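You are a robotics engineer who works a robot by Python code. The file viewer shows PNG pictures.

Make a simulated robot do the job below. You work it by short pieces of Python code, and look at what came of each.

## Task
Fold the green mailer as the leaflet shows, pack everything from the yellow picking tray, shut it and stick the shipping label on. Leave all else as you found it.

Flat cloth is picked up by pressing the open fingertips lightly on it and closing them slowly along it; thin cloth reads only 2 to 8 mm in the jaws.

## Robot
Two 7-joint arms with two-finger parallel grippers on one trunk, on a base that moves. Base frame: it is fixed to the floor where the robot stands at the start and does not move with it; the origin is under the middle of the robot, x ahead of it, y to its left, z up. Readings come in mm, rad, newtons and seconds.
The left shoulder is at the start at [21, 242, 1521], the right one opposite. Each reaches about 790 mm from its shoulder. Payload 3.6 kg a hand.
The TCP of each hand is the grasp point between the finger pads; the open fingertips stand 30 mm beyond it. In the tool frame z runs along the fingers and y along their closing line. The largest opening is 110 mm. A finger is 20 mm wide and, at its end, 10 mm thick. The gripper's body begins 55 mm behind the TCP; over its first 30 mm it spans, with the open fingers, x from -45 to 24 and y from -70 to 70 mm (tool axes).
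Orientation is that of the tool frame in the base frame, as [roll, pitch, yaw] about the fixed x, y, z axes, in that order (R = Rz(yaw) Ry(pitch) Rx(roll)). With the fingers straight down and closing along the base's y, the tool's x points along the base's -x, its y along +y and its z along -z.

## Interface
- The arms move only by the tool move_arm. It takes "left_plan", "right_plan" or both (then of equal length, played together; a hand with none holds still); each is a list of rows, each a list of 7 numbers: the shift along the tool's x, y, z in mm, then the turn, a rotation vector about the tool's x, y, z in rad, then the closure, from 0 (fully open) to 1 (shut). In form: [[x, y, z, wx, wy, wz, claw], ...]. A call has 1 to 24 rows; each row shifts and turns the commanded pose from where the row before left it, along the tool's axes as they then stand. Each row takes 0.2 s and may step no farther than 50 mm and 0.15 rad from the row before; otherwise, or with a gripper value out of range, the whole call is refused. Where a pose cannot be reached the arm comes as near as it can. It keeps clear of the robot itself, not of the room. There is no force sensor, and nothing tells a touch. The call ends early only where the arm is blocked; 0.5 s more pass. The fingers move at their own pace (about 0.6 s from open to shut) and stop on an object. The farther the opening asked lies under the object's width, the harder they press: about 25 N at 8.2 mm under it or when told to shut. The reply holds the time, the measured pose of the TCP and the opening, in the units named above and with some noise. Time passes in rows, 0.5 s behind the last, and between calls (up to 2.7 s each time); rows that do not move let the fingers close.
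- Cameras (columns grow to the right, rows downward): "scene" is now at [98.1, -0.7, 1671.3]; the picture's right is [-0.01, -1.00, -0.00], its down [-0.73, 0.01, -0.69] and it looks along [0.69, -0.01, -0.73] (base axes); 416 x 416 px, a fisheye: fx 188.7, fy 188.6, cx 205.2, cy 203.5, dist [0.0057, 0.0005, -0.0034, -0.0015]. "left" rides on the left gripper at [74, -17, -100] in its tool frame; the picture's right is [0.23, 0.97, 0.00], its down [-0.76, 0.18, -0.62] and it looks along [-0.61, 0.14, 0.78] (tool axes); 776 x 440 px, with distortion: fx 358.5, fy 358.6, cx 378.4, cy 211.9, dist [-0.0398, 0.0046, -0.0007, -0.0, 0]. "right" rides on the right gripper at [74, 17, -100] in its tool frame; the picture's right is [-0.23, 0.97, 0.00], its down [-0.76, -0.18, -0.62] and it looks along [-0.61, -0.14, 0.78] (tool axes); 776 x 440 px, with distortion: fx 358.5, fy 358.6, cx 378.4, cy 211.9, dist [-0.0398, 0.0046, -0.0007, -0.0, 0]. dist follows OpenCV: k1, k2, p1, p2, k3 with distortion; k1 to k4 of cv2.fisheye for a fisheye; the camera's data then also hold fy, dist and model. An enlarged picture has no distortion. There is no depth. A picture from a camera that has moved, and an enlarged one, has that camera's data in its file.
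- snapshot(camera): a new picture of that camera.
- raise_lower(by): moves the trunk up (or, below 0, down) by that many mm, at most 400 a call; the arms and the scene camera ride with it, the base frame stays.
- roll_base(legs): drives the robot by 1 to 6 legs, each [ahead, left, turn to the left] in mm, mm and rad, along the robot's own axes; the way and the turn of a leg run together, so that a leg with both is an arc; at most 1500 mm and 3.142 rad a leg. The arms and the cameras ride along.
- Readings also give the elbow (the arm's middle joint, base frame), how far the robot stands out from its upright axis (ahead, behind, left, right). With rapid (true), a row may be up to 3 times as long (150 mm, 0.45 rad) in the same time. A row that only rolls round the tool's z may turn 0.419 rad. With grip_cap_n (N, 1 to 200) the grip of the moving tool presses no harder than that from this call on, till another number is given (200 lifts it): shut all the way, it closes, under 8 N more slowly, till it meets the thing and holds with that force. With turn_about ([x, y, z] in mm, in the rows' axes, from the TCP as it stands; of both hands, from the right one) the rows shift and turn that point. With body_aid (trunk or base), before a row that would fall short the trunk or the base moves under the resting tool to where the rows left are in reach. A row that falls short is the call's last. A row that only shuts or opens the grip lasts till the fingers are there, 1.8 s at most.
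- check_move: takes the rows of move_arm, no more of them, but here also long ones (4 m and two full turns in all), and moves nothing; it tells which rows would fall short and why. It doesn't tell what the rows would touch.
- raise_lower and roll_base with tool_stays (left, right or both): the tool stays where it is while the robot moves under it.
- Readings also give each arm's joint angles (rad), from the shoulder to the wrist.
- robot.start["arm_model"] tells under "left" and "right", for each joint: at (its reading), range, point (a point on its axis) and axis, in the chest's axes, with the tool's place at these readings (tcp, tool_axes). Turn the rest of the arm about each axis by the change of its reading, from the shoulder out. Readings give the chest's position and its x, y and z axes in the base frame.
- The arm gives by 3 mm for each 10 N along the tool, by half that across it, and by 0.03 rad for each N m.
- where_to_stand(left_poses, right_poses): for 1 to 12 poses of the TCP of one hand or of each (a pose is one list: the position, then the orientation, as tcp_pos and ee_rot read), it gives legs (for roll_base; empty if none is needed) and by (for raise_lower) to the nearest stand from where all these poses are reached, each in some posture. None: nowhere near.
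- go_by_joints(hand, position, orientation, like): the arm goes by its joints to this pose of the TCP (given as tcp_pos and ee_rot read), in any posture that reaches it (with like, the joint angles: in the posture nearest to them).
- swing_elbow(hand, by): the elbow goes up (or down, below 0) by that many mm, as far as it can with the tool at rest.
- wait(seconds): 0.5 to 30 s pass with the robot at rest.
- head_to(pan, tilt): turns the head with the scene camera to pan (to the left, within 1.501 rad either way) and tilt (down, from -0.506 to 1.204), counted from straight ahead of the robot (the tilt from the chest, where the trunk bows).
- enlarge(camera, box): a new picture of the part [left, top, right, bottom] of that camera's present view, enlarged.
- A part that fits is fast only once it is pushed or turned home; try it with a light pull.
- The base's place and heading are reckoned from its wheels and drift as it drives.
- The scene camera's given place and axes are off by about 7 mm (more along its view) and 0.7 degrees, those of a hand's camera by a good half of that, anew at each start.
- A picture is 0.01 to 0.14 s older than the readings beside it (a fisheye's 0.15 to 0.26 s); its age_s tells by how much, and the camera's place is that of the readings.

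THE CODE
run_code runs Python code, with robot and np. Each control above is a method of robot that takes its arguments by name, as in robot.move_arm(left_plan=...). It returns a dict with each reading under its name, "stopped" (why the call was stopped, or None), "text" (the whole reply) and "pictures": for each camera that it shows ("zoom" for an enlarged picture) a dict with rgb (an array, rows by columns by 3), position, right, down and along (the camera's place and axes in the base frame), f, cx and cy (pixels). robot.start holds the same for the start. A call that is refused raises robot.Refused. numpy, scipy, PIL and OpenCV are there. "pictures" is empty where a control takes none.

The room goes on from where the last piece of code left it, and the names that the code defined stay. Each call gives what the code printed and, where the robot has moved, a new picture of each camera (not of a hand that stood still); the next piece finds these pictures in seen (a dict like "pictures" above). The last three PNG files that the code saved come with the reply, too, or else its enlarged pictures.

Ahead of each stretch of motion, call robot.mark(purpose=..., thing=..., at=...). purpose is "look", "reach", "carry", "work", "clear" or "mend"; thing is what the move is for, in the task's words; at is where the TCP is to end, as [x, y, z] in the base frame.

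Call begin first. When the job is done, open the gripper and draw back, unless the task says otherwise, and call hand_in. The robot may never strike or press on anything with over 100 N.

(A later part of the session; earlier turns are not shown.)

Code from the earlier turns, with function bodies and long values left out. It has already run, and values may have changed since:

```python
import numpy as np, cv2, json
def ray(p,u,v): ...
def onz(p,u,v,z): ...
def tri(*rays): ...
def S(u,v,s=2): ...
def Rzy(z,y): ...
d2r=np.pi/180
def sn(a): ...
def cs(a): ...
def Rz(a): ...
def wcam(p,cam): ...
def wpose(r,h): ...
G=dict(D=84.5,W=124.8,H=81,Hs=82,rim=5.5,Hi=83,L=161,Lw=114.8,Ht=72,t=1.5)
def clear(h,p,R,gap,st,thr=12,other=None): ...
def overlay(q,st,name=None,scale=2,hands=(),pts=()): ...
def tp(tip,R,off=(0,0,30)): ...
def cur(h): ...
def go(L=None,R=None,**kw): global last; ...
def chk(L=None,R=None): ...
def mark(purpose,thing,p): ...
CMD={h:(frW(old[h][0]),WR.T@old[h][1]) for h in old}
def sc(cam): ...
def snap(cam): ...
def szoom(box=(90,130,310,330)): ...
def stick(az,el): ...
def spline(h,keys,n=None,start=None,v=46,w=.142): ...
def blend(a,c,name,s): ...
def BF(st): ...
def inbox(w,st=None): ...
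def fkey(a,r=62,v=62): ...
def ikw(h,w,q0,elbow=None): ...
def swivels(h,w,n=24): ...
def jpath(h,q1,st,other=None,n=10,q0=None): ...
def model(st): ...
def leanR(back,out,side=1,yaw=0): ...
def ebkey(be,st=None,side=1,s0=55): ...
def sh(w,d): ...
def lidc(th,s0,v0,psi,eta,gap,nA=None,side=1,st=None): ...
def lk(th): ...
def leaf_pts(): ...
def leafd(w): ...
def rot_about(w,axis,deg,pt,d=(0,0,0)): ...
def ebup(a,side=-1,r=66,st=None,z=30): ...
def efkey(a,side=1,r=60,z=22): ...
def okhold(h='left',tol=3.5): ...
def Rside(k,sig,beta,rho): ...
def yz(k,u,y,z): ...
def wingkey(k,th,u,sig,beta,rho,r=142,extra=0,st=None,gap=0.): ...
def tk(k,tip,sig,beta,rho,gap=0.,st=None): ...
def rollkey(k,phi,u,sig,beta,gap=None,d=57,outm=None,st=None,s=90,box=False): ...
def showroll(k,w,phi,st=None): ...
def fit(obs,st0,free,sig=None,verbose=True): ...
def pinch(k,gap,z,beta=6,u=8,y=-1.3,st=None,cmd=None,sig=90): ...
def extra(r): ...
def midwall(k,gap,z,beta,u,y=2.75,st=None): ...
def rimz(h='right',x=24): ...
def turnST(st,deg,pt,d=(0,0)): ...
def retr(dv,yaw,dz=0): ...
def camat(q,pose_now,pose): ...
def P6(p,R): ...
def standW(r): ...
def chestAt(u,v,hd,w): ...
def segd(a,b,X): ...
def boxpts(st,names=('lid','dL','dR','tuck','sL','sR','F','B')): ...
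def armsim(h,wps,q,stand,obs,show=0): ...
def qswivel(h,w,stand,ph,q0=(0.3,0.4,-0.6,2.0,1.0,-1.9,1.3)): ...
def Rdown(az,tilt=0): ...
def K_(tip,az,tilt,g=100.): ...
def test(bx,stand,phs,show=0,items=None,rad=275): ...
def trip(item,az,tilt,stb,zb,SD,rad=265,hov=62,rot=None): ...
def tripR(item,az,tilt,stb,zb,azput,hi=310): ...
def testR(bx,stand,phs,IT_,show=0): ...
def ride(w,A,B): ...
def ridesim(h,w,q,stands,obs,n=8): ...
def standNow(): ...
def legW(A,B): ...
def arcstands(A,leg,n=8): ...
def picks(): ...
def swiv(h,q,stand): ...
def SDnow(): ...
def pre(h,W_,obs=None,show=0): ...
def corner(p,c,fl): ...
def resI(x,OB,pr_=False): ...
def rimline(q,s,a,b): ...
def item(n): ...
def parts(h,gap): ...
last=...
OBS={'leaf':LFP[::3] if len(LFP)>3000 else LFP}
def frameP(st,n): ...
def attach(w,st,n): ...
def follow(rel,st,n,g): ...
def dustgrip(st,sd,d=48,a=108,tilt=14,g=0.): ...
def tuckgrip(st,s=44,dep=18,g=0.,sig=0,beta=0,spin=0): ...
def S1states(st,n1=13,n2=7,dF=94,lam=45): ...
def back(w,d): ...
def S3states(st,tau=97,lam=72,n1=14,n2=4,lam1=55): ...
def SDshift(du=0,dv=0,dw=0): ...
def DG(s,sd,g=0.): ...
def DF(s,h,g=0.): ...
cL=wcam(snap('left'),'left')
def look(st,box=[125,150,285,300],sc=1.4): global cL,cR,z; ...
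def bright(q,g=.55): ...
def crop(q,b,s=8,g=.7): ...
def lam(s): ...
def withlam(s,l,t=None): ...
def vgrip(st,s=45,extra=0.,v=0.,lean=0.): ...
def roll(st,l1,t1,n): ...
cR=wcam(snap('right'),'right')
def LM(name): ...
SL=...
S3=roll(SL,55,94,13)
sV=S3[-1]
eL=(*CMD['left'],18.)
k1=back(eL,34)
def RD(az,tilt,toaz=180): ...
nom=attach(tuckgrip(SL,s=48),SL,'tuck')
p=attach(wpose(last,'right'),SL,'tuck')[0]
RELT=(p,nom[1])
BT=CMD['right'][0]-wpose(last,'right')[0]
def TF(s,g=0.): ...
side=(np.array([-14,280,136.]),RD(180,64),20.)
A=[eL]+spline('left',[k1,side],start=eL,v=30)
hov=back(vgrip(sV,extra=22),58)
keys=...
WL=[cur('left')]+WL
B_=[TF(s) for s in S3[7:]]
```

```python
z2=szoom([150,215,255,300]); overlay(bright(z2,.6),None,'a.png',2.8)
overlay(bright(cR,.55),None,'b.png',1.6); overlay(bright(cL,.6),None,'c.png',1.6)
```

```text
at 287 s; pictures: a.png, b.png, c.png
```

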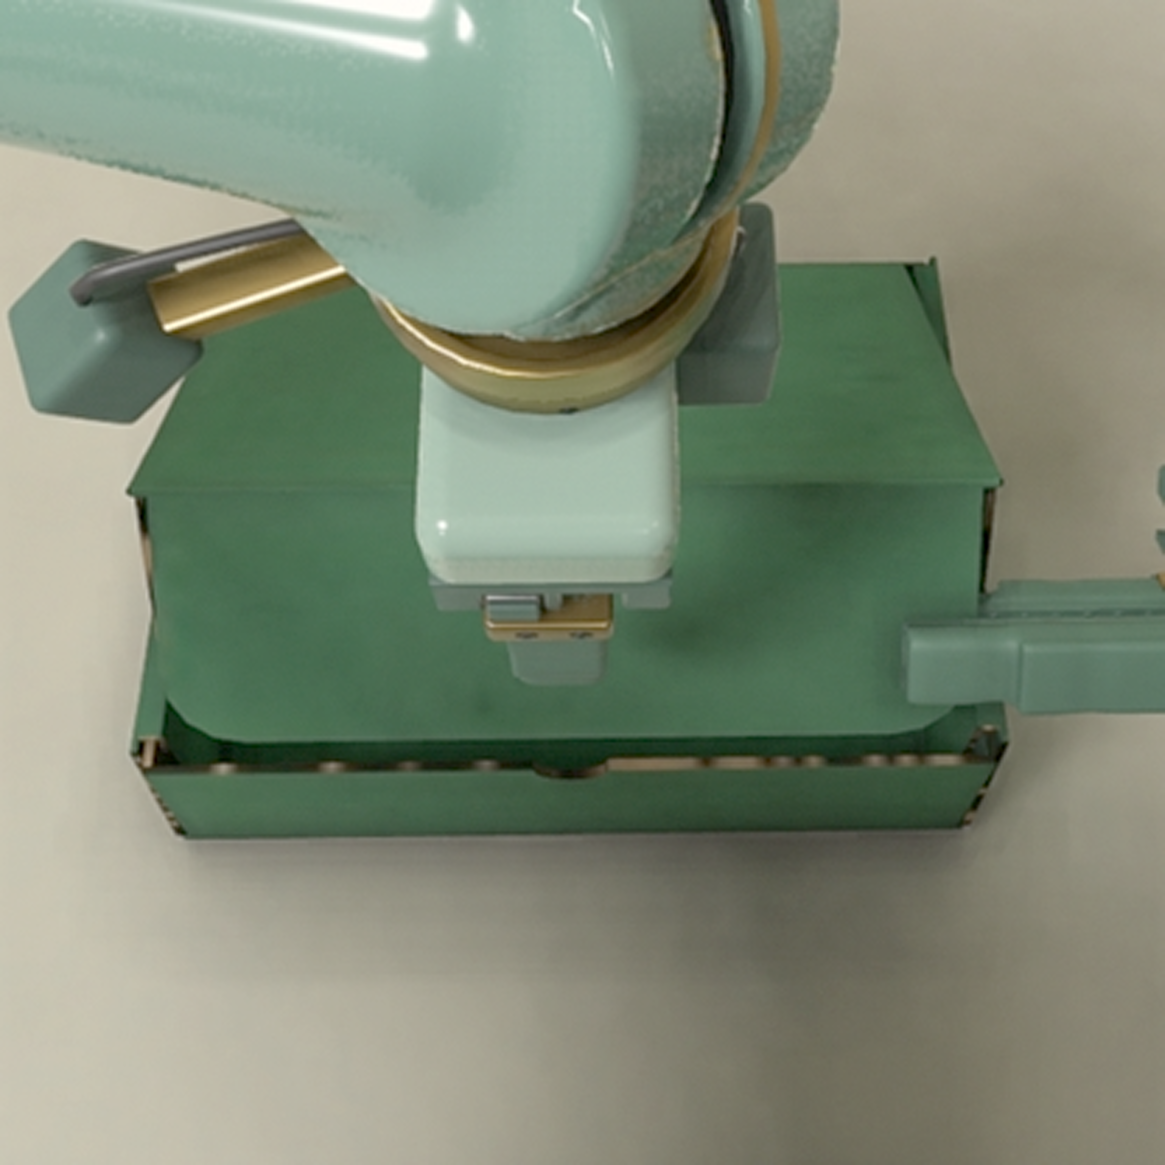

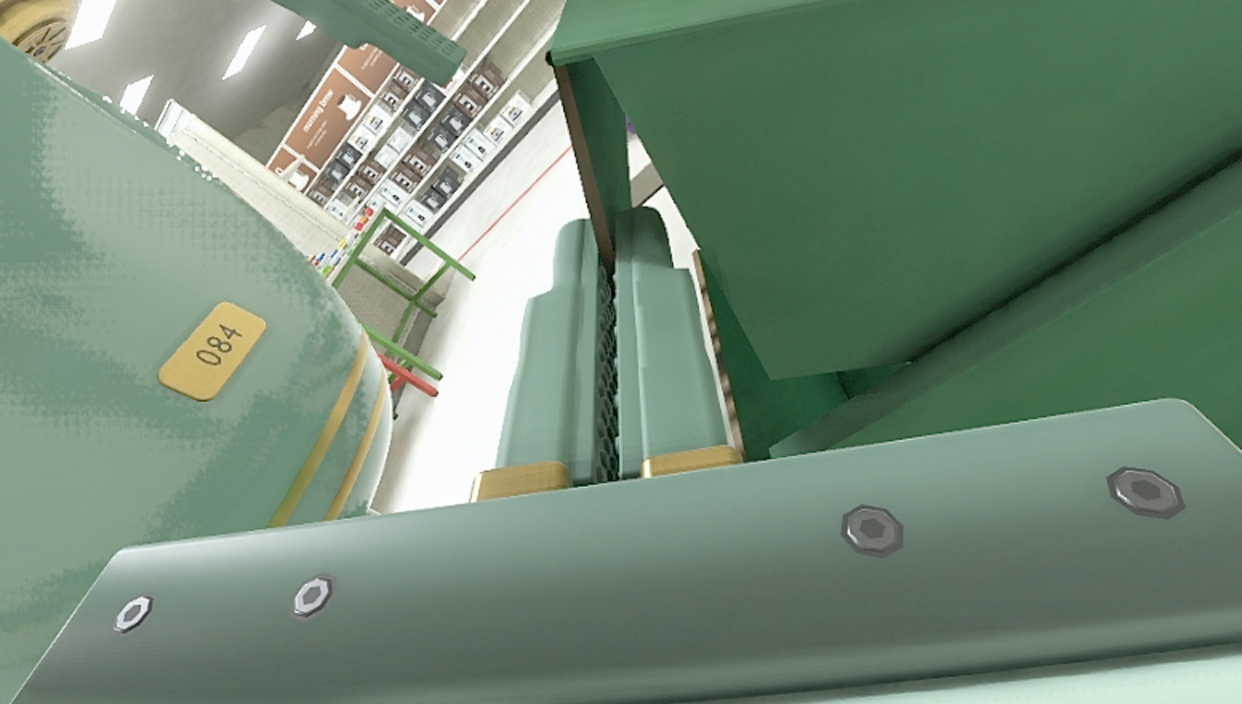

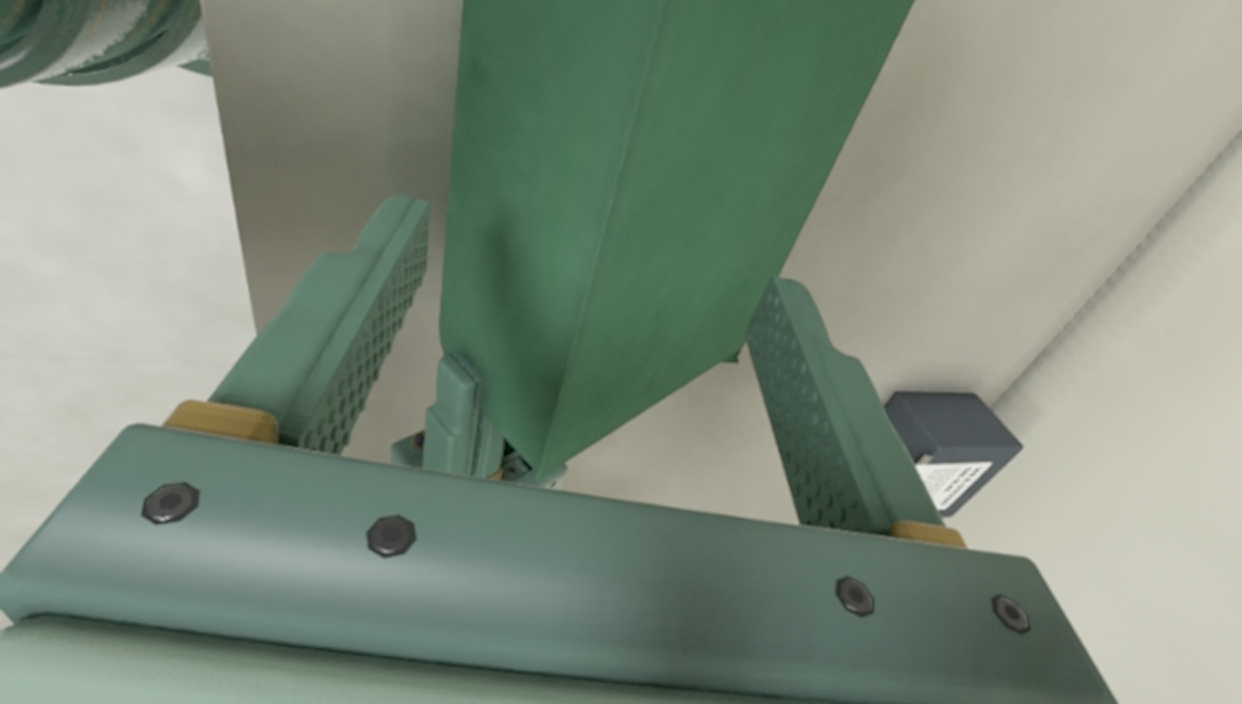

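```python
_model0=model
def model(st):
    L0=G['L']; G['L']=L0+st.get('dLid',0.)
    try: Pn=_model0(st)
    finally: G['L']=L0
    return Pn
_LM1=LM
def LM(name):
    n,sd=name[:-1],name[-1]; k=1 if sd=='L' else -1
    if n=='crease': return ('tuck',0,k*114.4)
    if n=='tuckE': return ('tuck',72,k*90)
    return _LM1(name)
sV2=fit([(z2,2.8,dict(notchR=(909,267),creaseL=(131,491),creaseR=(999,482),tuckCL=(182,722),tuckEL=(232,741),tuckER=(895,733),thumbL=(571,774),frontCL=(148,770),frontCR=(997,761),baseFL=(184,836),baseFR=(964,826))),
        (cR,1.6,dict(creaseR=(553,59),dustAR=(771,379))),(cL,1.6,dict(creaseR=(538,476)))],dict(sV,dLid=1.5,dR=88,dL=88),['u','v','yaw','B','lid','tuck','dLid','F'],sig=dict(dLid=2,F=1))
print(lam(sV2)); p,R=wpose(last,'right'); a_=attach((p,R),sV2,'tuck'); print(a_[0].round(1),np.degrees(np.arcsin(a_[1][2,0])),np.degrees(np.arcsin(a_[1][2,2])))
overlay(bright(cL,.6),sV2,'c.png',1.6); overlay(bright(cR,.6),sV2,'b.png',1.6)
```

```text
{'u': '84.1+-0.7', 'v': '129.1+-0.4', 'yaw': '0.0+-0.2', 'B': '98.4+-1.2', 'lid': '45.1+-1.5', 'tuck': '90.6+-1.2', 'dLid': '2.8+-1.2', 'F': '83.9+-0.6'}
   {'notchR': (-3, 6), 'creaseL': (0, -1), 'creaseR': (1, 0), 'tuckCL': (0, 1), 'tuckEL': (1, -1), 'tuckER': (2, 0), 'thumbL': (0, 0), 'frontCL': (-2, -1), 'frontCR': (0, 0), 'baseFL': (1, 0), 'baseFR': (-2, 1)}
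   {'creaseR': (1, -2), 'dustAR': (2, 1)}
   {'creaseR': (-1, 0)}
53.47374748297108
[  48.5 -120.8    4.8] -4.435583632074822 -0.18961422912759915
at 287 s; pictures: c.png, b.png
```

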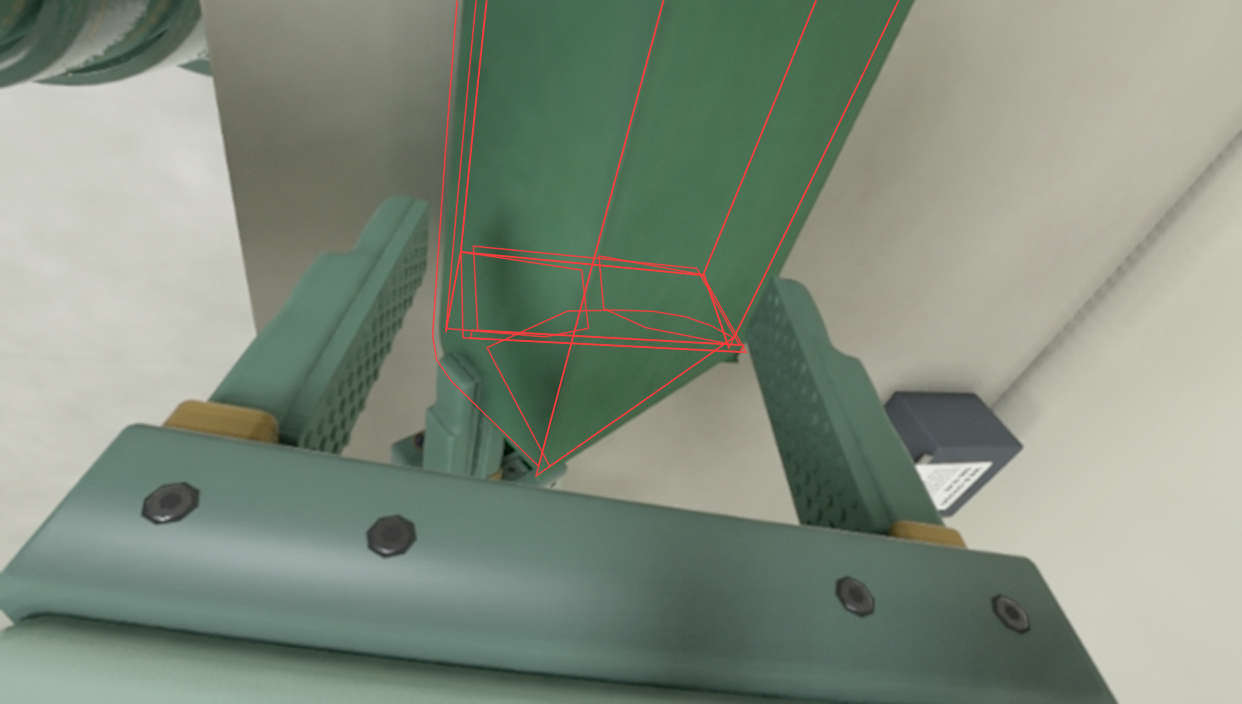

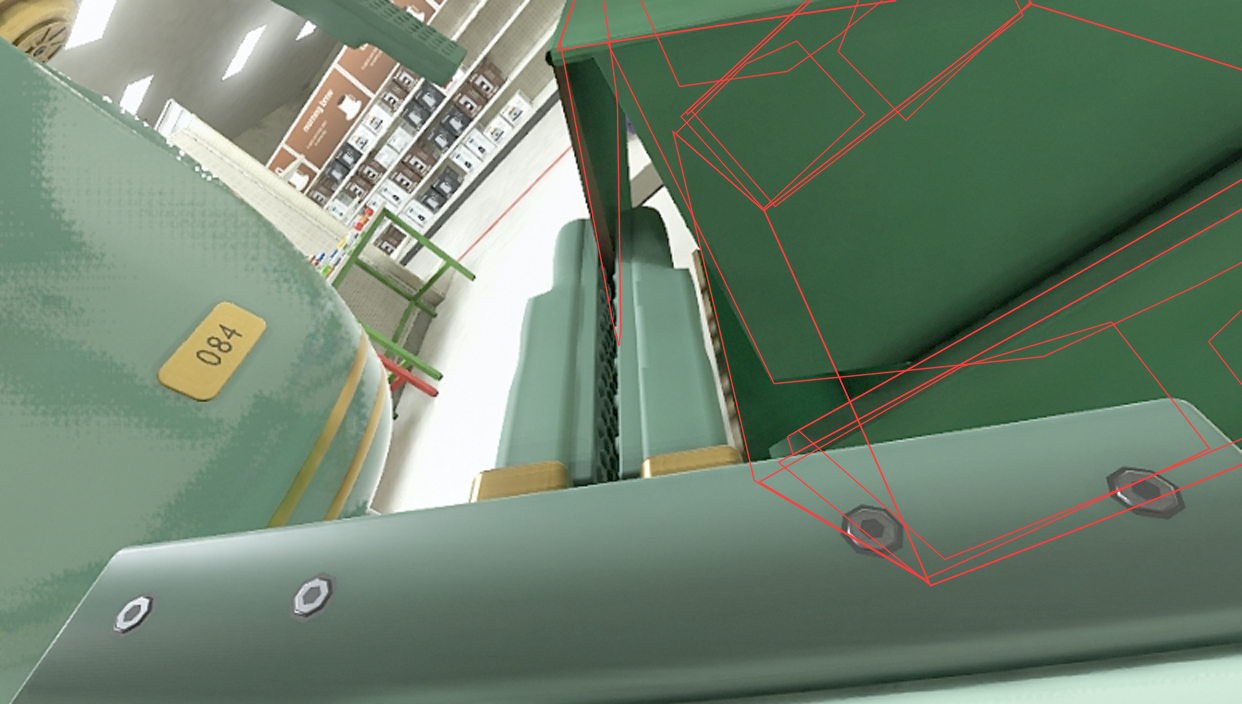

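```python
Xc,e=tri(ray(cR,*S(553,59,1.6)),ray(cL,*S(538,476,1.6))); print('crease R',Xc.round(1),np.round(e,1))
print(tri(ray(cR,*S(553,59,1.6)),ray(z2,*S(999,482,2.8))),tri(ray(cL,*S(538,476,1.6)),ray(z2,*S(999,482,2.8))))
p,R=wpose(last,'right'); n_=R[:,1]; print('tuck normal',n_.round(3),'crease off plane',(Xc-p)@n_,'s of pinch',(Xc-p)@R[:,0])
def onplane(q,uv,sc,p0,n): 
    o,d=ray(q,*S(*uv,sc)); return o+d*((p0-o)@n)/(d@n)
for q,uv,sc in((z2,(232,741),2.8),(z2,(895,733),2.8),(cL,(463,0),1.6),(cL,(441,320),1.6)):
    X=onplane(q,uv,sc,p-n_*1.3,n_); print('tuck tip',X.round(1),((Xc-X)@R[:,0]).round(1))
for q,uv,sc in((cL,(914,0),1.6),(cL,(750,330),1.6),(z2,(909,265),2.8)): print('hinge at w 84',onz(q,*S(*uv,sc),84).round(1))
for uv in((148,770),(997,761)): print('front top',onz(z2,*S(*uv,2.8),81).round(1))
for uv in((698,252),(742,455)): print('front top (right cam)',onz(cR,*S(*uv,1.6),81).round(1))
for uv in((668,0),(600,265)): print('crease by left cam',onz(cL,*S(*uv,1.6),Xc[2]+1).round(1))
```

```text
crease R [ 26.5  13.6 177.6] [1.1 1.1]
(array([ 25.8,  15. , 177.8]), [0.8130546504140606, 0.8130546504140825]) (array([ 26.9,  15.1, 178.3]), [0.47655639425082535, 0.4765563942508252])
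tuck normal [ 0.9  0.  -0.5] crease off plane -0.7939686965299134 s of pinch 48.540744442639806
tuck tip [-14.3 220.8 113.6] 74.8
tuck tip [-13.5  39.9 113.5] 75.5
tuck tip [-13.9 165.6 113.8] 74.8
tuck tip [-12.5  41.2 115.2] 73.5
hinge at w 84 [161.7 198.   84. ]
hinge at w 84 [163.1  22.4  84. ]
hinge at w 84 [162.3  11.3  84. ]
front top [ -9.4 250.2  81. ]
front top [-8.8  6.2 81. ]
front top (right cam) [ -9.7 115.2  81. ]
front top (right cam) [-10.   14.2  81. ]
crease by left cam [ 27.3 186.6 178.6]
crease by left cam [ 28.6 116.9 178.6]
at 287 s; pictures: none, as the robot has not moved
```

```python
GE=dict(H=np.array([160.5,82.]),C=np.array([27.0,178.]),al=-34.7,at=-122.2,v=129.,yaw=0.2)
def r2(a): return np.array([[cs(a),-sn(a)],[sn(a),cs(a)]])
def geo(dl,dt,ge=None):
    "lid turned on by dl, tuck by dt: crease, lid and tuck directions"
    ge=ge or GE; C=ge['H']+r2(dl)@(ge['C']-ge['H']); e=lambda a: np.array([cs(a),sn(a)])
    return C,e(ge['al']+dl),e(ge['at']+dl+dt)
def to3(x,ge=None,vec=False):
    ge=ge or GE; Rb=Rz(ge['yaw']*d2r)
    return Rb@np.array([x[0],0,x[1]]) if vec else np.array([84,ge['v'],0])+Rb@np.array([x[0]-84,0,x[1]])
def VG(dl,dt,s=45,extra=0.):
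    C,el,et=geo(dl,dt); a=C+s*el; b=C+s*et; y=(a-b)/np.linalg.norm(a-b)
    R=Rzy(to3([y[1],-y[0]],vec=True),to3(y,vec=True)); return (*tp(to3((a+b)/2),R),float(np.linalg.norm(a-b)+extra))
for dl,dt in((0,0),(2,13.5),(8,13.5),(10,13.5),(13,13.5),(15,13.5)):
    C,el,et=geo(dl,dt); w=VG(dl,dt); f=w[0]+w[1]@[0,-w[2]/2-10,30]
    print(dl,dt,w[0].round(1),round(w[2],1),'tip',(C+75*et).round(1),'front finger low corner',f.round(1))
v0=VG(0,0,extra=2.5); BL_=np.array([-0.3,-1.,0.])
mark('reach',"the lid and its tuck flap",v0[0])
r=go(L=[sh((*back(v0,26)[:2],74.),BL_),sh(back(v0,5),BL_),sh(v0,BL_)])
cL=wcam(snap('left'),'left'); overlay(bright(cL,.7),None,'b.png',1.6)
```

```text
0 0 [ 27.5 128.8 175.5] 62.2 tip [-13.  114.5] front finger low corner [ -6.8 128.7 137.9]
2 13.5 [ 25.8 128.8 167.7] 54.2 tip [  2.2 101.4] front finger low corner [  1.4 128.7 126.7]
8 13.5 [ 17.6 128.8 153.2] 54.2 tip [ 1.  84.8] front finger low corner [ -2.4 128.7 109.8]
10 13.5 [ 15.2 128.8 148.1] 54.2 tip [ 1.  79.2] front finger low corner [ -3.3 128.7 104.1]
13 13.5 [ 11.9 128.7 140.4] 54.2 tip [ 1.4 70.9] front finger low corner [ -4.2 128.7  95.5]
15 13.5 [ 10.  128.7 135.2] 54.2 tip [ 1.9 65.3] front finger low corner [ -4.6 128.7  89.8]
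t 288.0 stopped: None | []
 left: tcp [ 26.7 127.1 175.4] err [-0.5 -0.7 -0.1] rot [-2. -5. -0.] gap 64.9 q [1.377, 0.255, -1.66, 1.92, 1.655, -1.864, 0.71] elbow [ -9. 415. 384.]
 right: tcp [  1.4   8.2 135.3] err [-1.7  1.1  0.2] rot [-1. 10.  0.] gap 2.0 q [1.089, 0.874, -1.97, 1.616, -2.529, -1.042, 1.312] elbow [-120. -341.  344.]
at 288 s; pictures: scene, left, b.png
```

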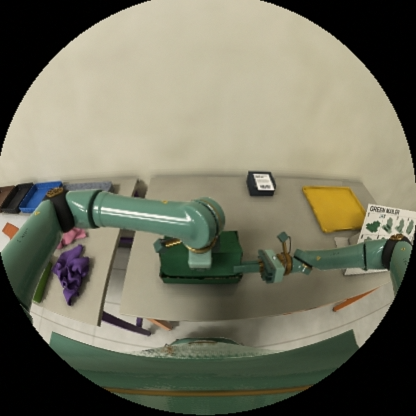

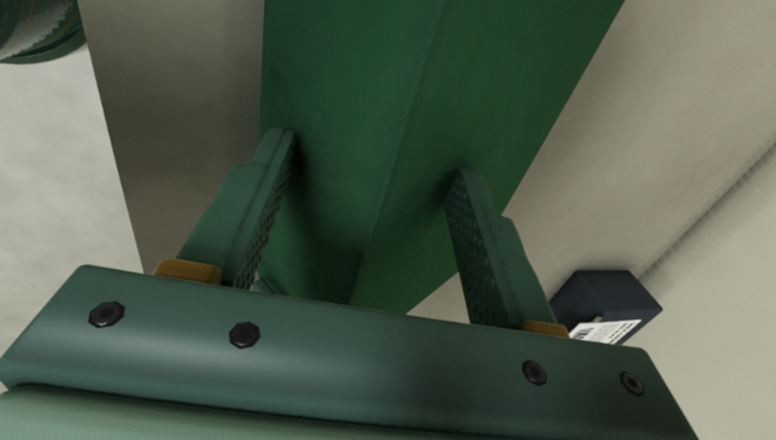

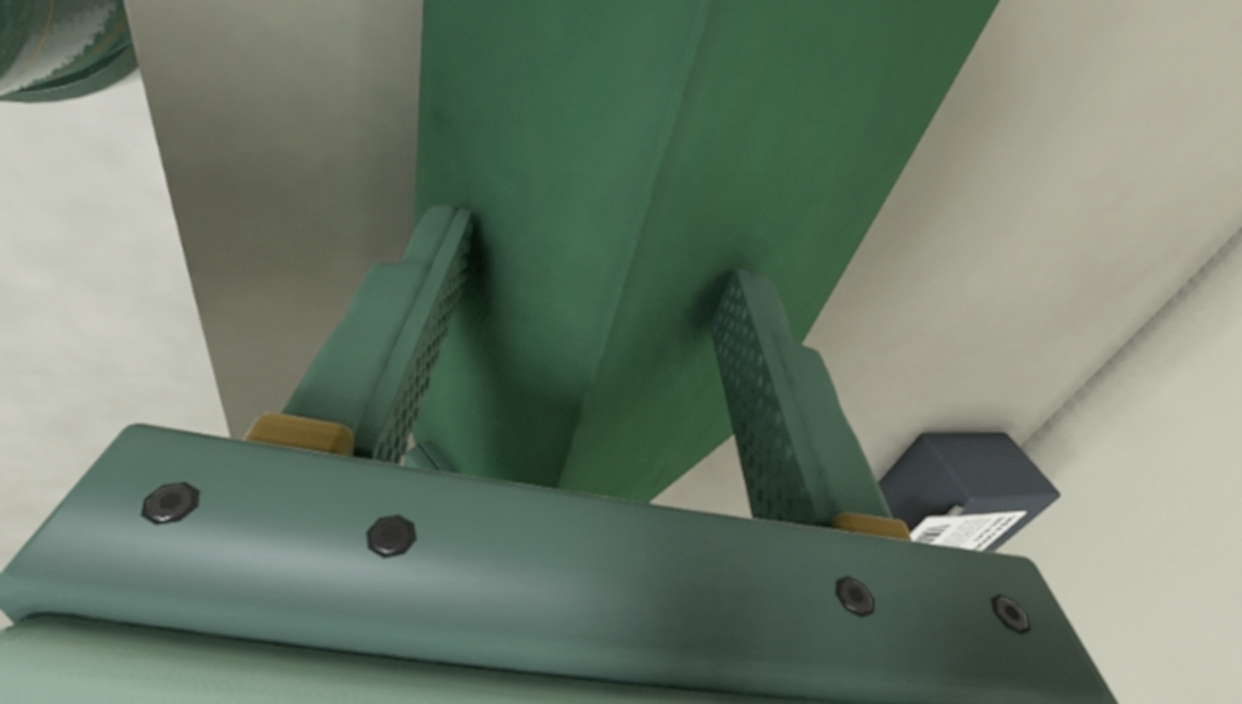

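```python
c=cur('right'); y=c[1][:,1]
o1=(c[0]-y*1.0,c[1],13.); o2=(back(o1,30)[0],c[1],13.); o3=(back(o1,60)[0],c[1],26.)
mark('clear',"the lid's tuck flap",o3[0])
r=go(R=[o1,o2,o3])
z2=szoom([150,215,255,300]); overlay(bright(z2,.6),None,'a.png',2.8)
cL=wcam(snap('left'),'left'); cR=wcam(snap('right'),'right'); overlay(bright(cR,.55),None,'b.png',1.6); overlay(bright(cL,.6),None,'c.png',1.6)
```

```text
t 289.3 stopped: None | []
 left: tcp [ 25.3 128.1 175.7] err [-1.9  0.3  0.2] rot [-2. -0. -0.] gap 65.0 q [1.377, 0.255, -1.66, 1.92, 1.658, -1.862, 0.709] elbow [-10. 415. 385.]
 right: tcp [  1.9 -50.  136.8] err [-0.5  2.9  1.2] rot [ 0. -6. -1.] gap 25.9 q [1.108, 0.977, -1.993, 1.564, -2.527, -1.22, 1.401] elbow [-137. -362.  361.]
at 289 s; pictures: scene, right, a.png, b.png, c.png
```

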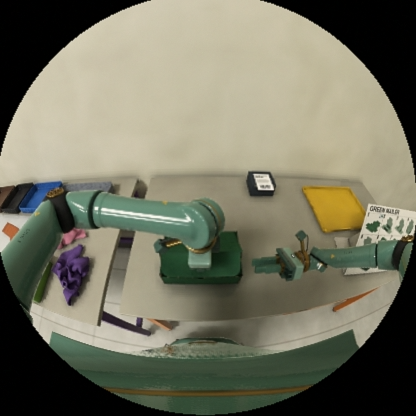

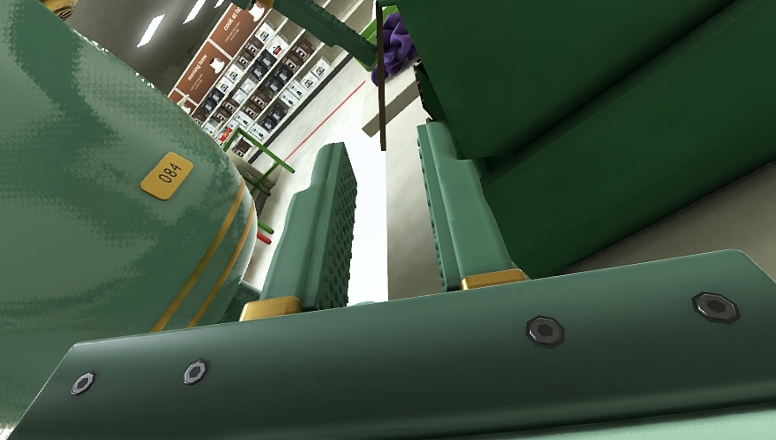

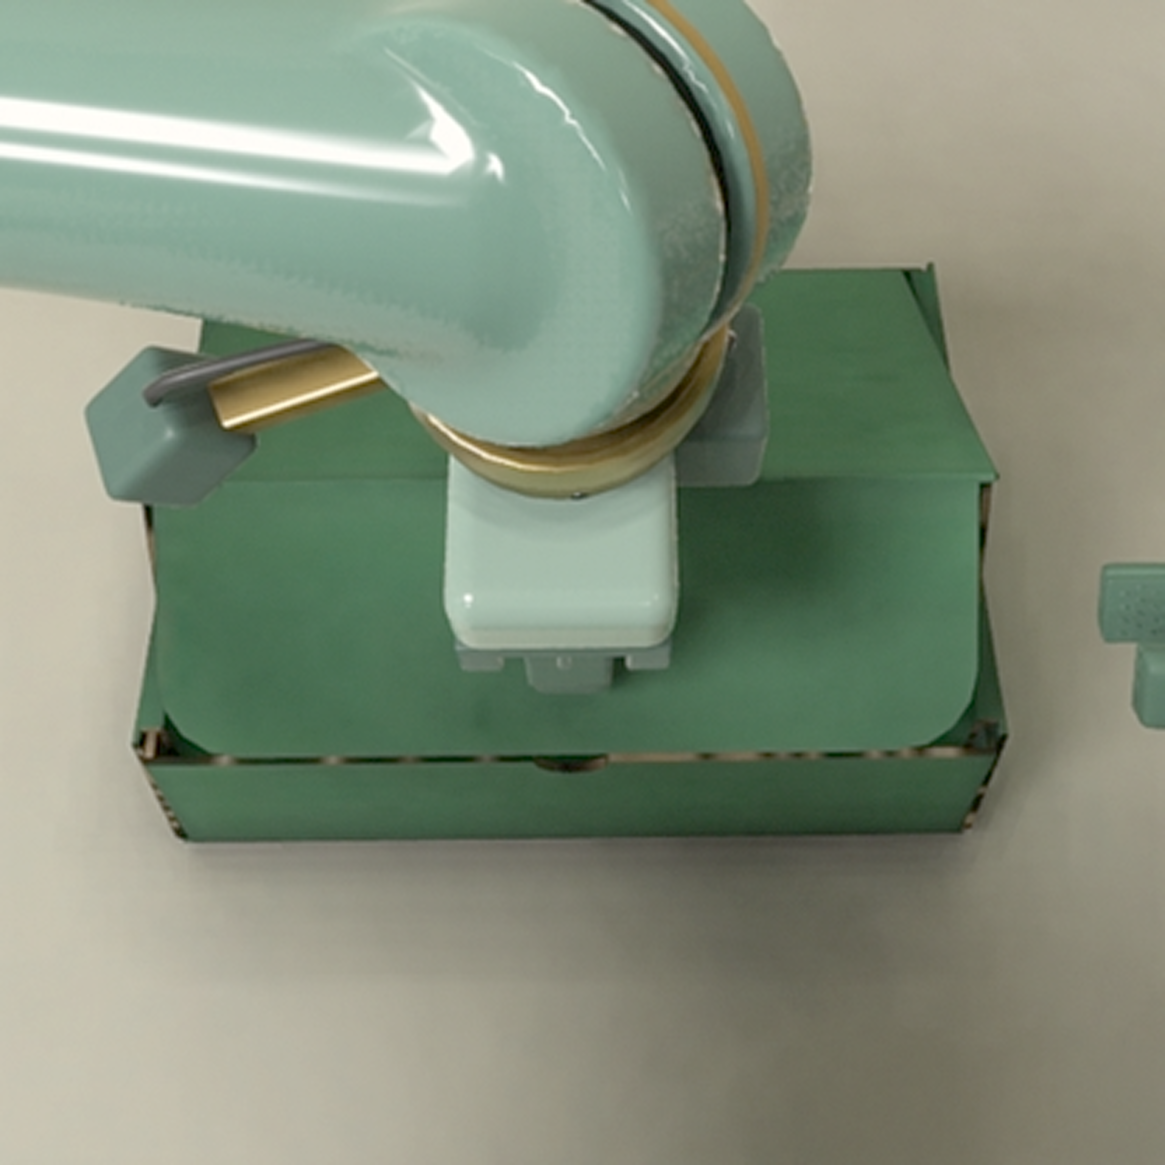

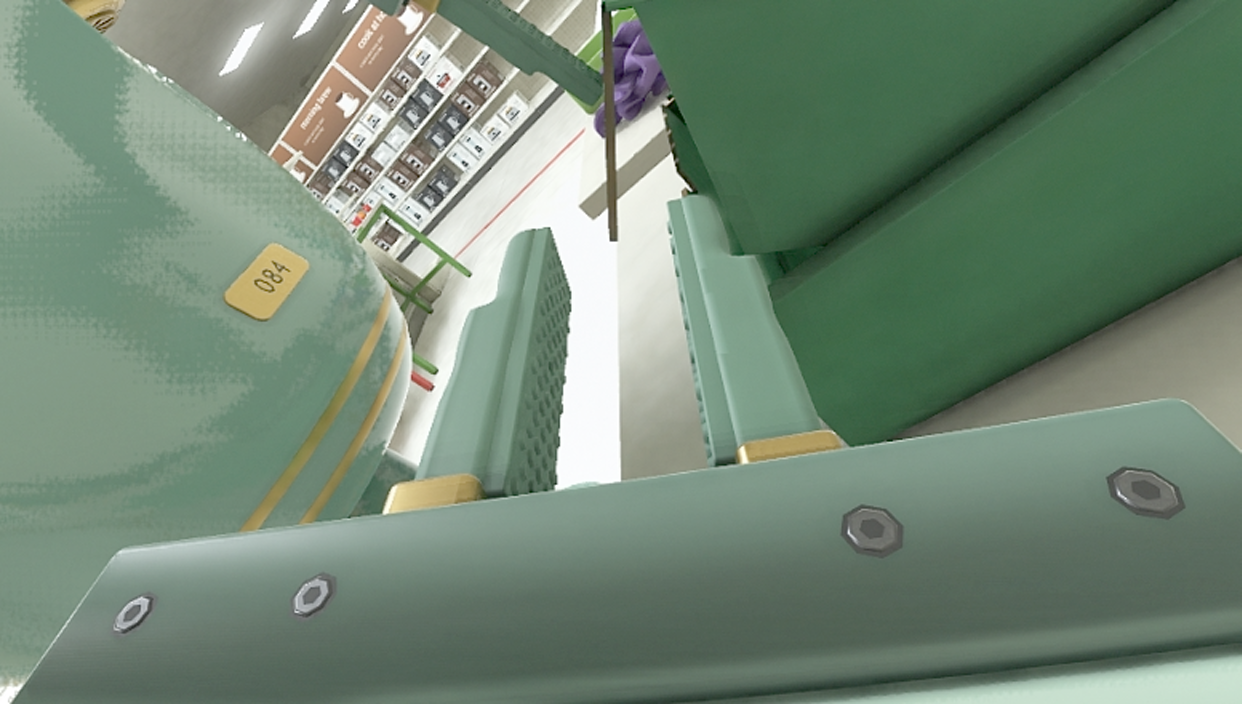

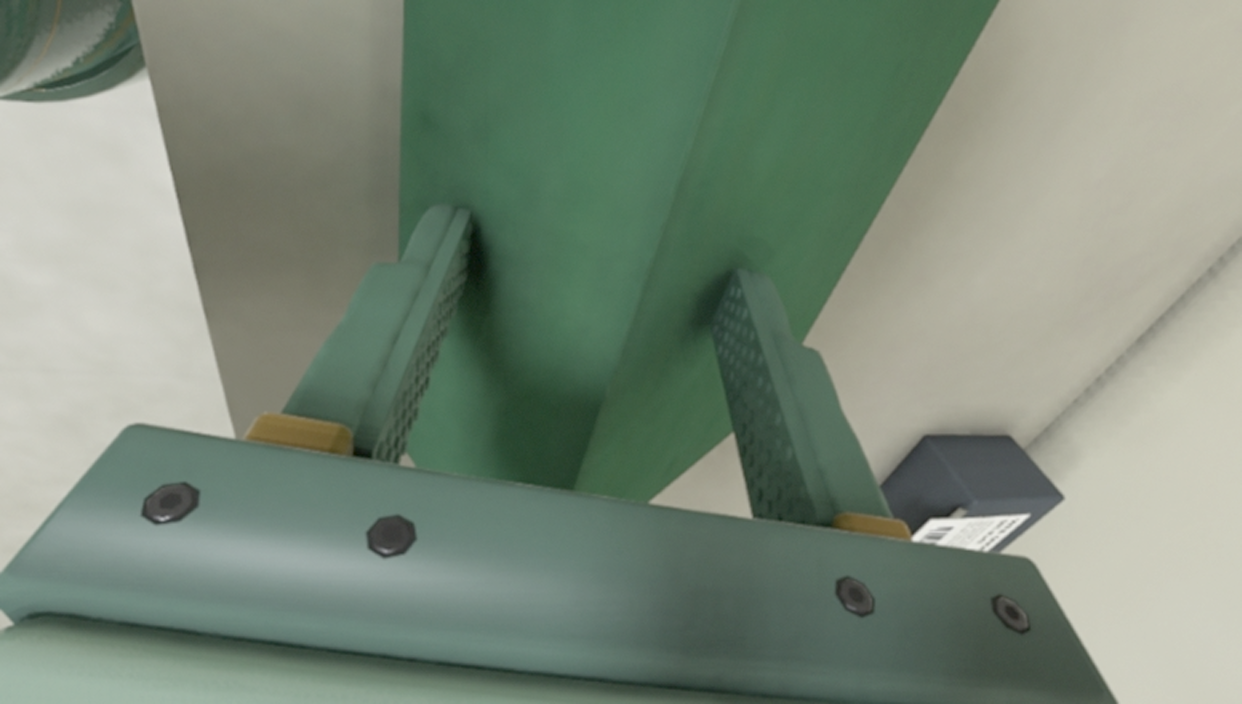

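```python
Xc,e=tri(ray(cR,*S(605,4,1.6)),ray(z2,*S(996,475,2.8))); print('crease',Xc.round(1),np.round(e,1))
def line2(*pairs):
    "a line along v, from its pictures: point in the u-w plane"
    A=[];b=[]
    for q,uv,sc in pairs:
        o,d=ray(q,*S(*uv,sc)); Rb=Rz(-GE['yaw']*d2r); o=Rb@(o-[84,GE['v'],0])+[84,0,0]; d=Rb@d; n=np.array([d[2],-d[0]]); n/=np.linalg.norm(n); A.append(n); b.append(n@o[[0,2]])
    x=np.linalg.lstsq(np.array(A),np.array(b),rcond=None)[0]; return x,np.round(np.array(A)@x-b,1)
print('crease',line2((cR,(605,4),1.6),(z2,(900,476),2.8),(cL,(650,280),1.6)))
print('tip',line2((cR,(610,240),1.6),(z2,(570,751),2.8),(cL,(402,200),1.6)))
print('front',line2((cR,(676,160),1.6),(z2,(700,757),2.8)),onz(z2,*S(700,757,2.8),81))
print('hinge',onz(z2,*S(850,268,2.8),84),onz(cL,*S(900,170,1.6),84))
p,R=wpose(last,'left'); g=last['left_finger_gap']
a=p+R@[0,g/2,30]; b=p+R@[0,-g/2,30]; print(a,b)
```

```text
crease [ 30.3  14.3 173.1] [0.7 0.7]
crease (array([ 30.6, 173.9]), array([-0. , -0.4,  0.4]))
tip (array([-20.1, 119.4]), array([-0.1, -0.1,  0.1]))
front (array([-7.9, 82.4]), array([-0., -0.])) [-7.2 91.6 81. ]
hinge [161.1  32.   84. ] [157.6 145.5  84. ]
[ 63.2 128.2 152.8] [ -0.5 128.  139.8]
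at 289 s; pictures: none, as the robot has not moved
```

```python
GE.update(H=np.array([159.,82.5]),C=np.array([30.6,173.9]),a=np.array([63.2,152.8]),b=np.array([-0.5,139.8]),T=np.array([-20.1,119.4]),v=128.2)
def VP(dl,dt,ge=None):
    ge=ge or GE; H=ge['H']; f=lambda x: H+r2(dl)@(x-H); C=ge['C']; t=lambda x: C+r2(dt)@(x-C)
    return f(C),f(ge['a']),f(t(ge['b'])),f(t(ge['T']))
def VG(dl,dt,extra=0.):
    C,a,b,T=VP(dl,dt); y=(a-b)/np.linalg.norm(a-b)
    R=Rzy(to3([y[1],-y[0]],vec=True),to3(y,vec=True)); return (*tp(to3((a+b)/2),R),float(np.linalg.norm(a-b)+extra))
for dl,dt in((0,0),(.3,8),(.6,16),(1,24),(8,24),(12,24),(15,24)):
    w=VG(dl,dt); f=w[0]+w[1]@[0,-w[2]/2-10,30]; print(dl,dt,w[0].round(1),round(w[2],1),'tip',VP(dl,dt)[3].round(1),'front finger low corner',f.round(1))
BL_=np.array([1.,-0.3,0.])
A=[sh(VG(dl,dt,-.6),BL_) for dl,dt in((.3,8),(.6,16),(1,24))]
mark('work',"the lid's tuck flap",A[-1][0])
r=go(L=A)
def look3():
    global z2,cL,cR
    z2=szoom([150,215,255,300]); overlay(bright(z2,.6),None,'a.png',2.8)
    cL=wcam(snap('left'),'left'); cR=wcam(snap('right'),'right'); overlay(bright(cR,.55),None,'b.png',1.6); overlay(bright(cL,.6),None,'c.png',1.6)
look3()
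```

```text
0 0 [ 25.4 128.  175.7] 65.0 tip [-20.1 119.4] front finger low corner [-10.3 127.9 137.8]
0.3 8 [ 25.1 128.  172.4] 61.1 tip [-12.2 112. ] front finger low corner [ -5.3 127.9 132.2]
0.6 16 [ 25.  128.  169.3] 56.8 tip [ -3.4 105.8] front finger low corner [  0.3 127.9 127.3]
1 24 [ 25.1 128.  166.2] 52.3 tip [  6.1 100.8] front finger low corner [  6.3 127.9 123.1]
8 24 [ 15.9 128.  149.2] 52.3 tip [ 5.  82.1] front finger low corner [  2.5 127.9 104.2]
12 24 [ 11.6 127.9 139.1] 52.3 tip [ 5.4 71.3] front finger low corner [  1.4 127.9  93.2]
15 24 [  8.9 127.9 131.3] 52.3 tip [ 6.2 63.3] front finger low corner [  1.  127.9  85. ]
t 290.3 stopped: None | []
 left: tcp [ 25.4 126.8 166.1] err [-0.8 -0.9 -0.1] rot [-3. -0.  2.] gap 51.3 q [1.363, 0.232, -1.773, 2.033, 1.379, -1.943, 0.925] elbow [-12. 410. 378.]
 right: tcp [  1.9 -49.8 136.8] err [-0.6  3.1  1.2] rot [ 1. -6.  1.] gap 25.9 q [1.108, 0.976, -1.993, 1.564, -2.527, -1.22, 1.401] elbow [-137. -362.  361.]
at 290 s; pictures: scene, left, a.png, b.png, c.png
```

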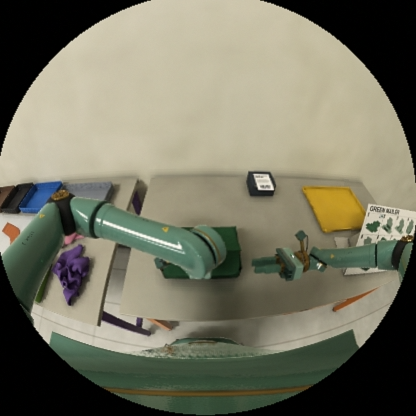

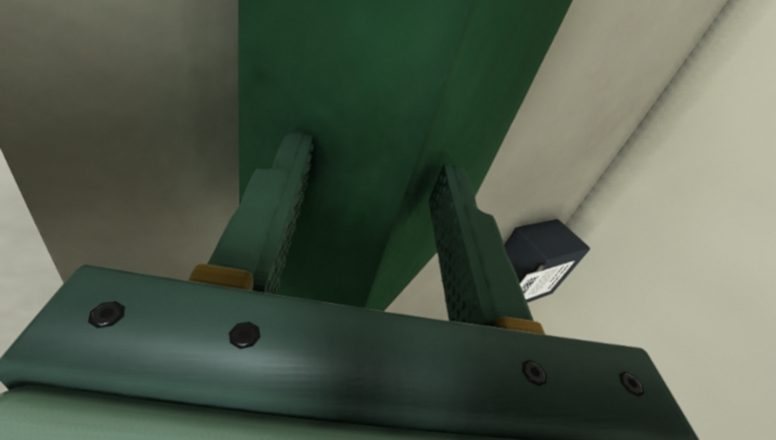

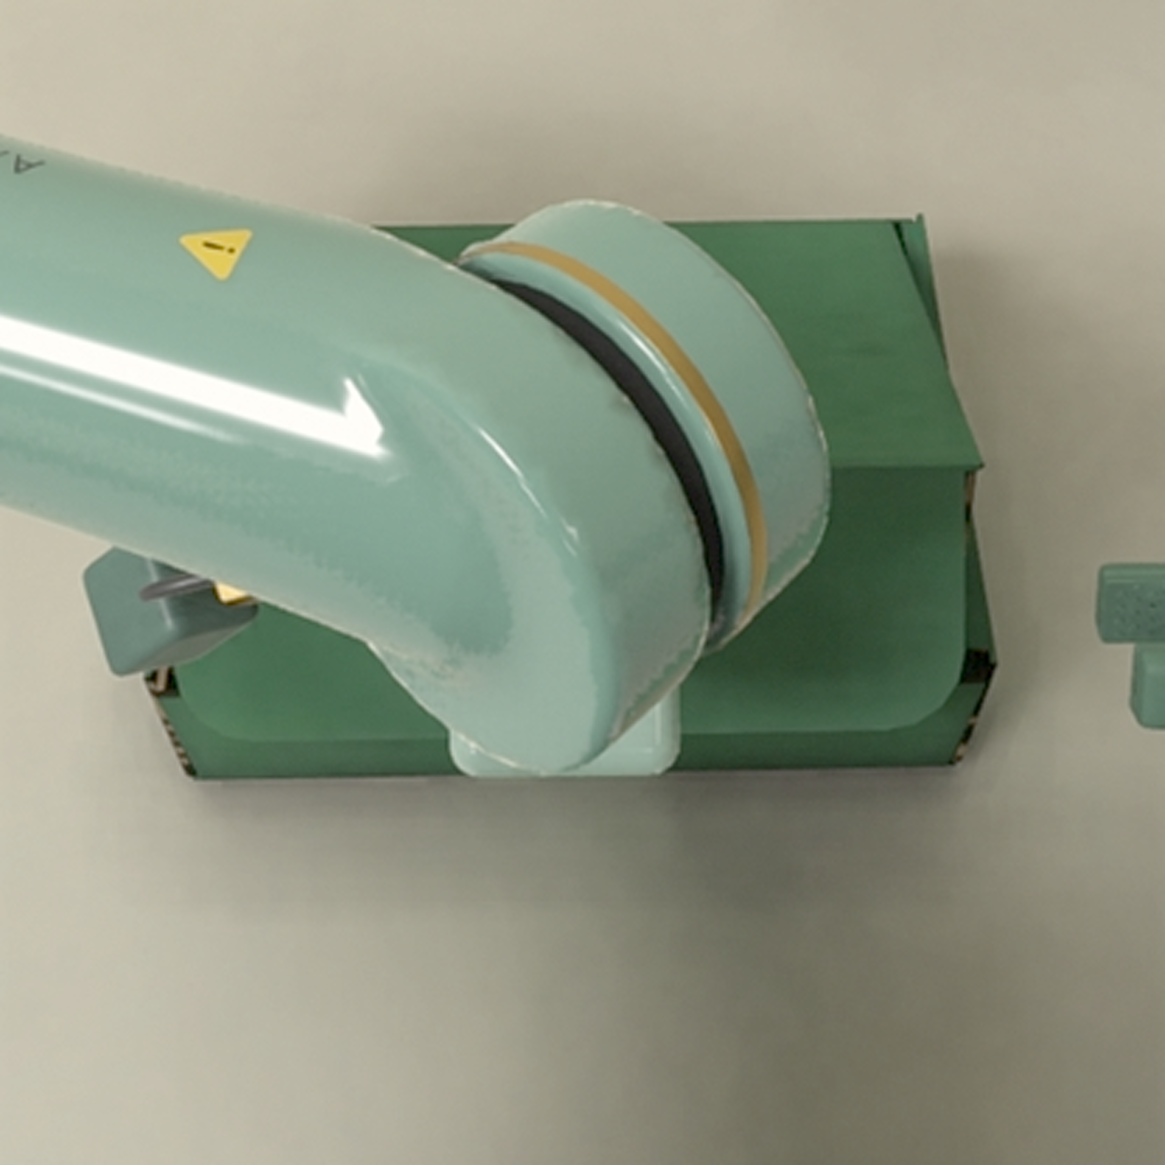

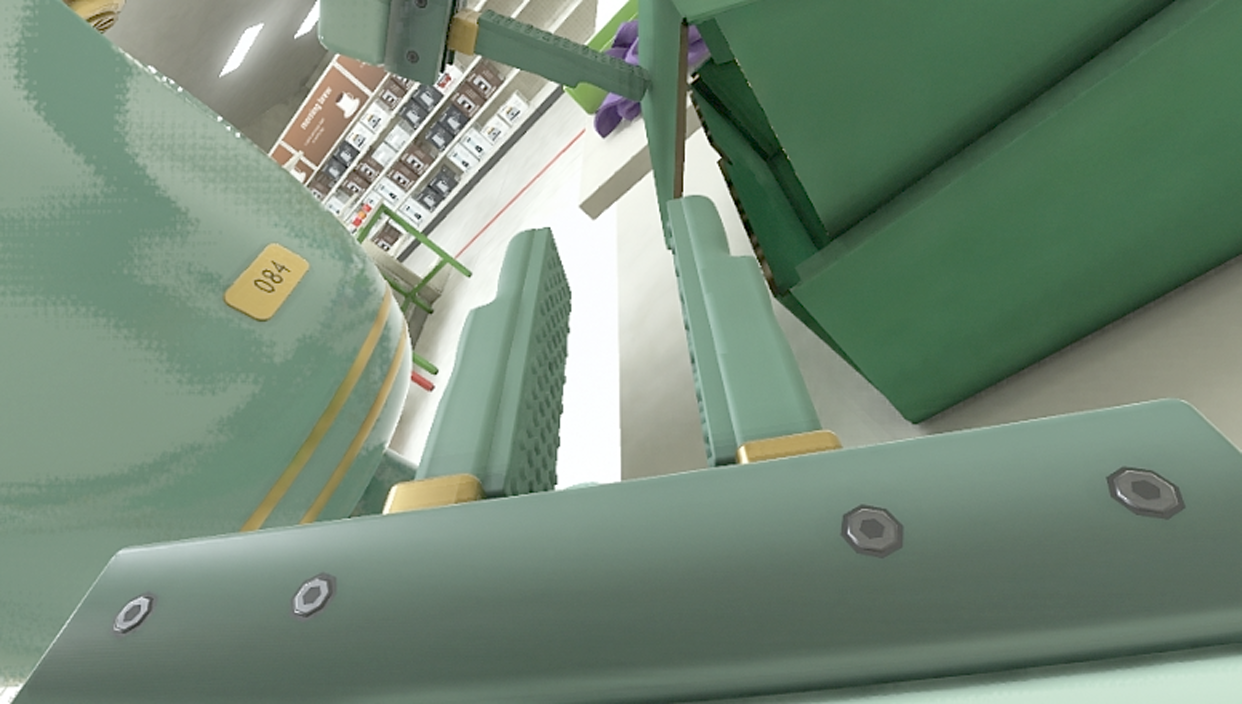

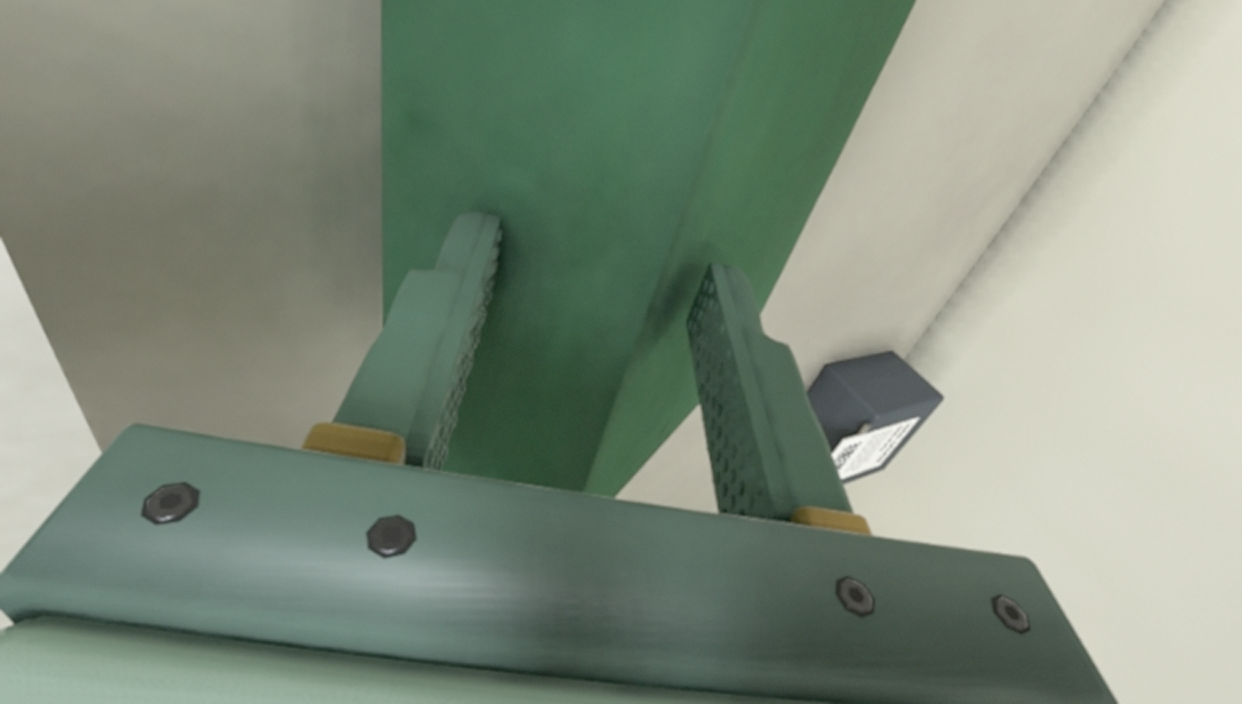

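```python
print('crease',line2((cR,(686,20),1.6),(z2,(900,467),2.8),(cL,(668,260),1.6)))
print('tip',line2((cR,(668,240),1.6),(z2,(750,735),2.8),(cL,(382,200),1.6)))
print('front',line2((cR,(745,215),1.6),(z2,(975,683),2.8)),onz(z2,*S(975,683,2.8),81),onz(z2,*S(165,696,2.8),81),onz(cR,*S(775,297,1.6),81))
print('base front',onz(z2,*S(193,776,2.8),0),onz(z2,*S(957,764,2.8),0),onz(cR,*S(915,422,1.6),0))
print('hinge',onz(z2,*S(850,220,2.8),84),onz(z2,*S(400,225,2.8),84),onz(cL,*S(850,130,1.6),84))
p,R=wpose(last,'left'); g=last['left_finger_gap']
a=p+R@[0,g/2,30]; b=p+R@[0,-g/2,30]; print(a,b)
```

```text
crease (array([ 41.3, 158.3]), array([-0.1,  0.2, -0.2]))
tip (array([ -9.1, 100.9]), array([-0. , -0.1,  0.1]))
front (array([13.7, 80.2]), array([-0.,  0.])) [13.8  9.  81. ] [ 11.8 248.6  81. ] [13.4  4.8 81. ]
base front [ 19.3 254.4   0. ] [21.2  2.1  0. ] [20.1  2.9  0. ]
hinge [181.8  29.9  84. ] [180.7 191.1  84. ] [175.8 149.2  84. ]
[ 61.8 127.  150.8] [ 16.  126.7 127.8]
at 290 s; pictures: none, as the robot has not moved
```

```python
p,R=wpose(last,'right')
def toolray(uv,sc=1.6):
    o,d=ray(cR,*S(*uv,sc)); return R.T@(o-p),R.T@d
for nm,uv,zz_ in (('crease',(553,59),4.5),('flap top',(595,60),3.5),('flap mid',(700,250),3.5),('flap corner',(771,379),3.5),('tuck edge a',(560,68),11),('tuck edge b',(608,262),11),('finger step',(690,268),0),('finger step pad',(636,268),0),('finger thin',(672,268),0)):
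    o,d=toolray(uv); X=o+d*(zz_-o[2])/d[2]; X2=o+d*(10-o[0])/d[0]; print(nm,X.round(1),X2.round(1))
# the same edge in the present picture
for nm,uv in (('crease',(686,20)),('flap top',(716,17)),('flap low',(828,236)),('rim front',(796,264)),('wall corner',(776,297))):
    o,d=ray(cR,*S(*uv,1.6)); v_={'rim front':10.5,'wall corner':4.5}.get(nm,13.5); print(nm,(o+d*(v_-o[1])/d[1]).round(1))
```

```text
crease [47.9 -1.3  4.5] [ 10.  -28.4 200.1]
flap top [46.5  5.   3.5] [ 10.   -7.6 176.2]
flap mid [10.1 16.   3.5] [10.  16.   3.7]
flap corner [-26.   27.1   3.5] [ 10.   21.1 -32.9]
tuck edge a [45.  -1.5 11. ] [ 10.  -23.4 178.2]
tuck edge b [ 7.2 -2.3 11. ] [10.  -1.6  6.1]
finger step [ 8.9 13.5  0. ] [10.  13.5 -1.7]
finger step pad [11.2  3.9  0. ] [10.   3.8  1.9]
finger thin [ 9.7 10.3  0. ] [10.  10.3 -0.5]
crease [ 41.4  13.5 157. ]
flap top [ 47.   13.5 152.5]
flap low [35.5 13.5 82.3]
rim front [23.6 10.5 82.7]
wall corner [13.7  4.5 81. ]
at 290 s; pictures: none, as the robot has not moved
```

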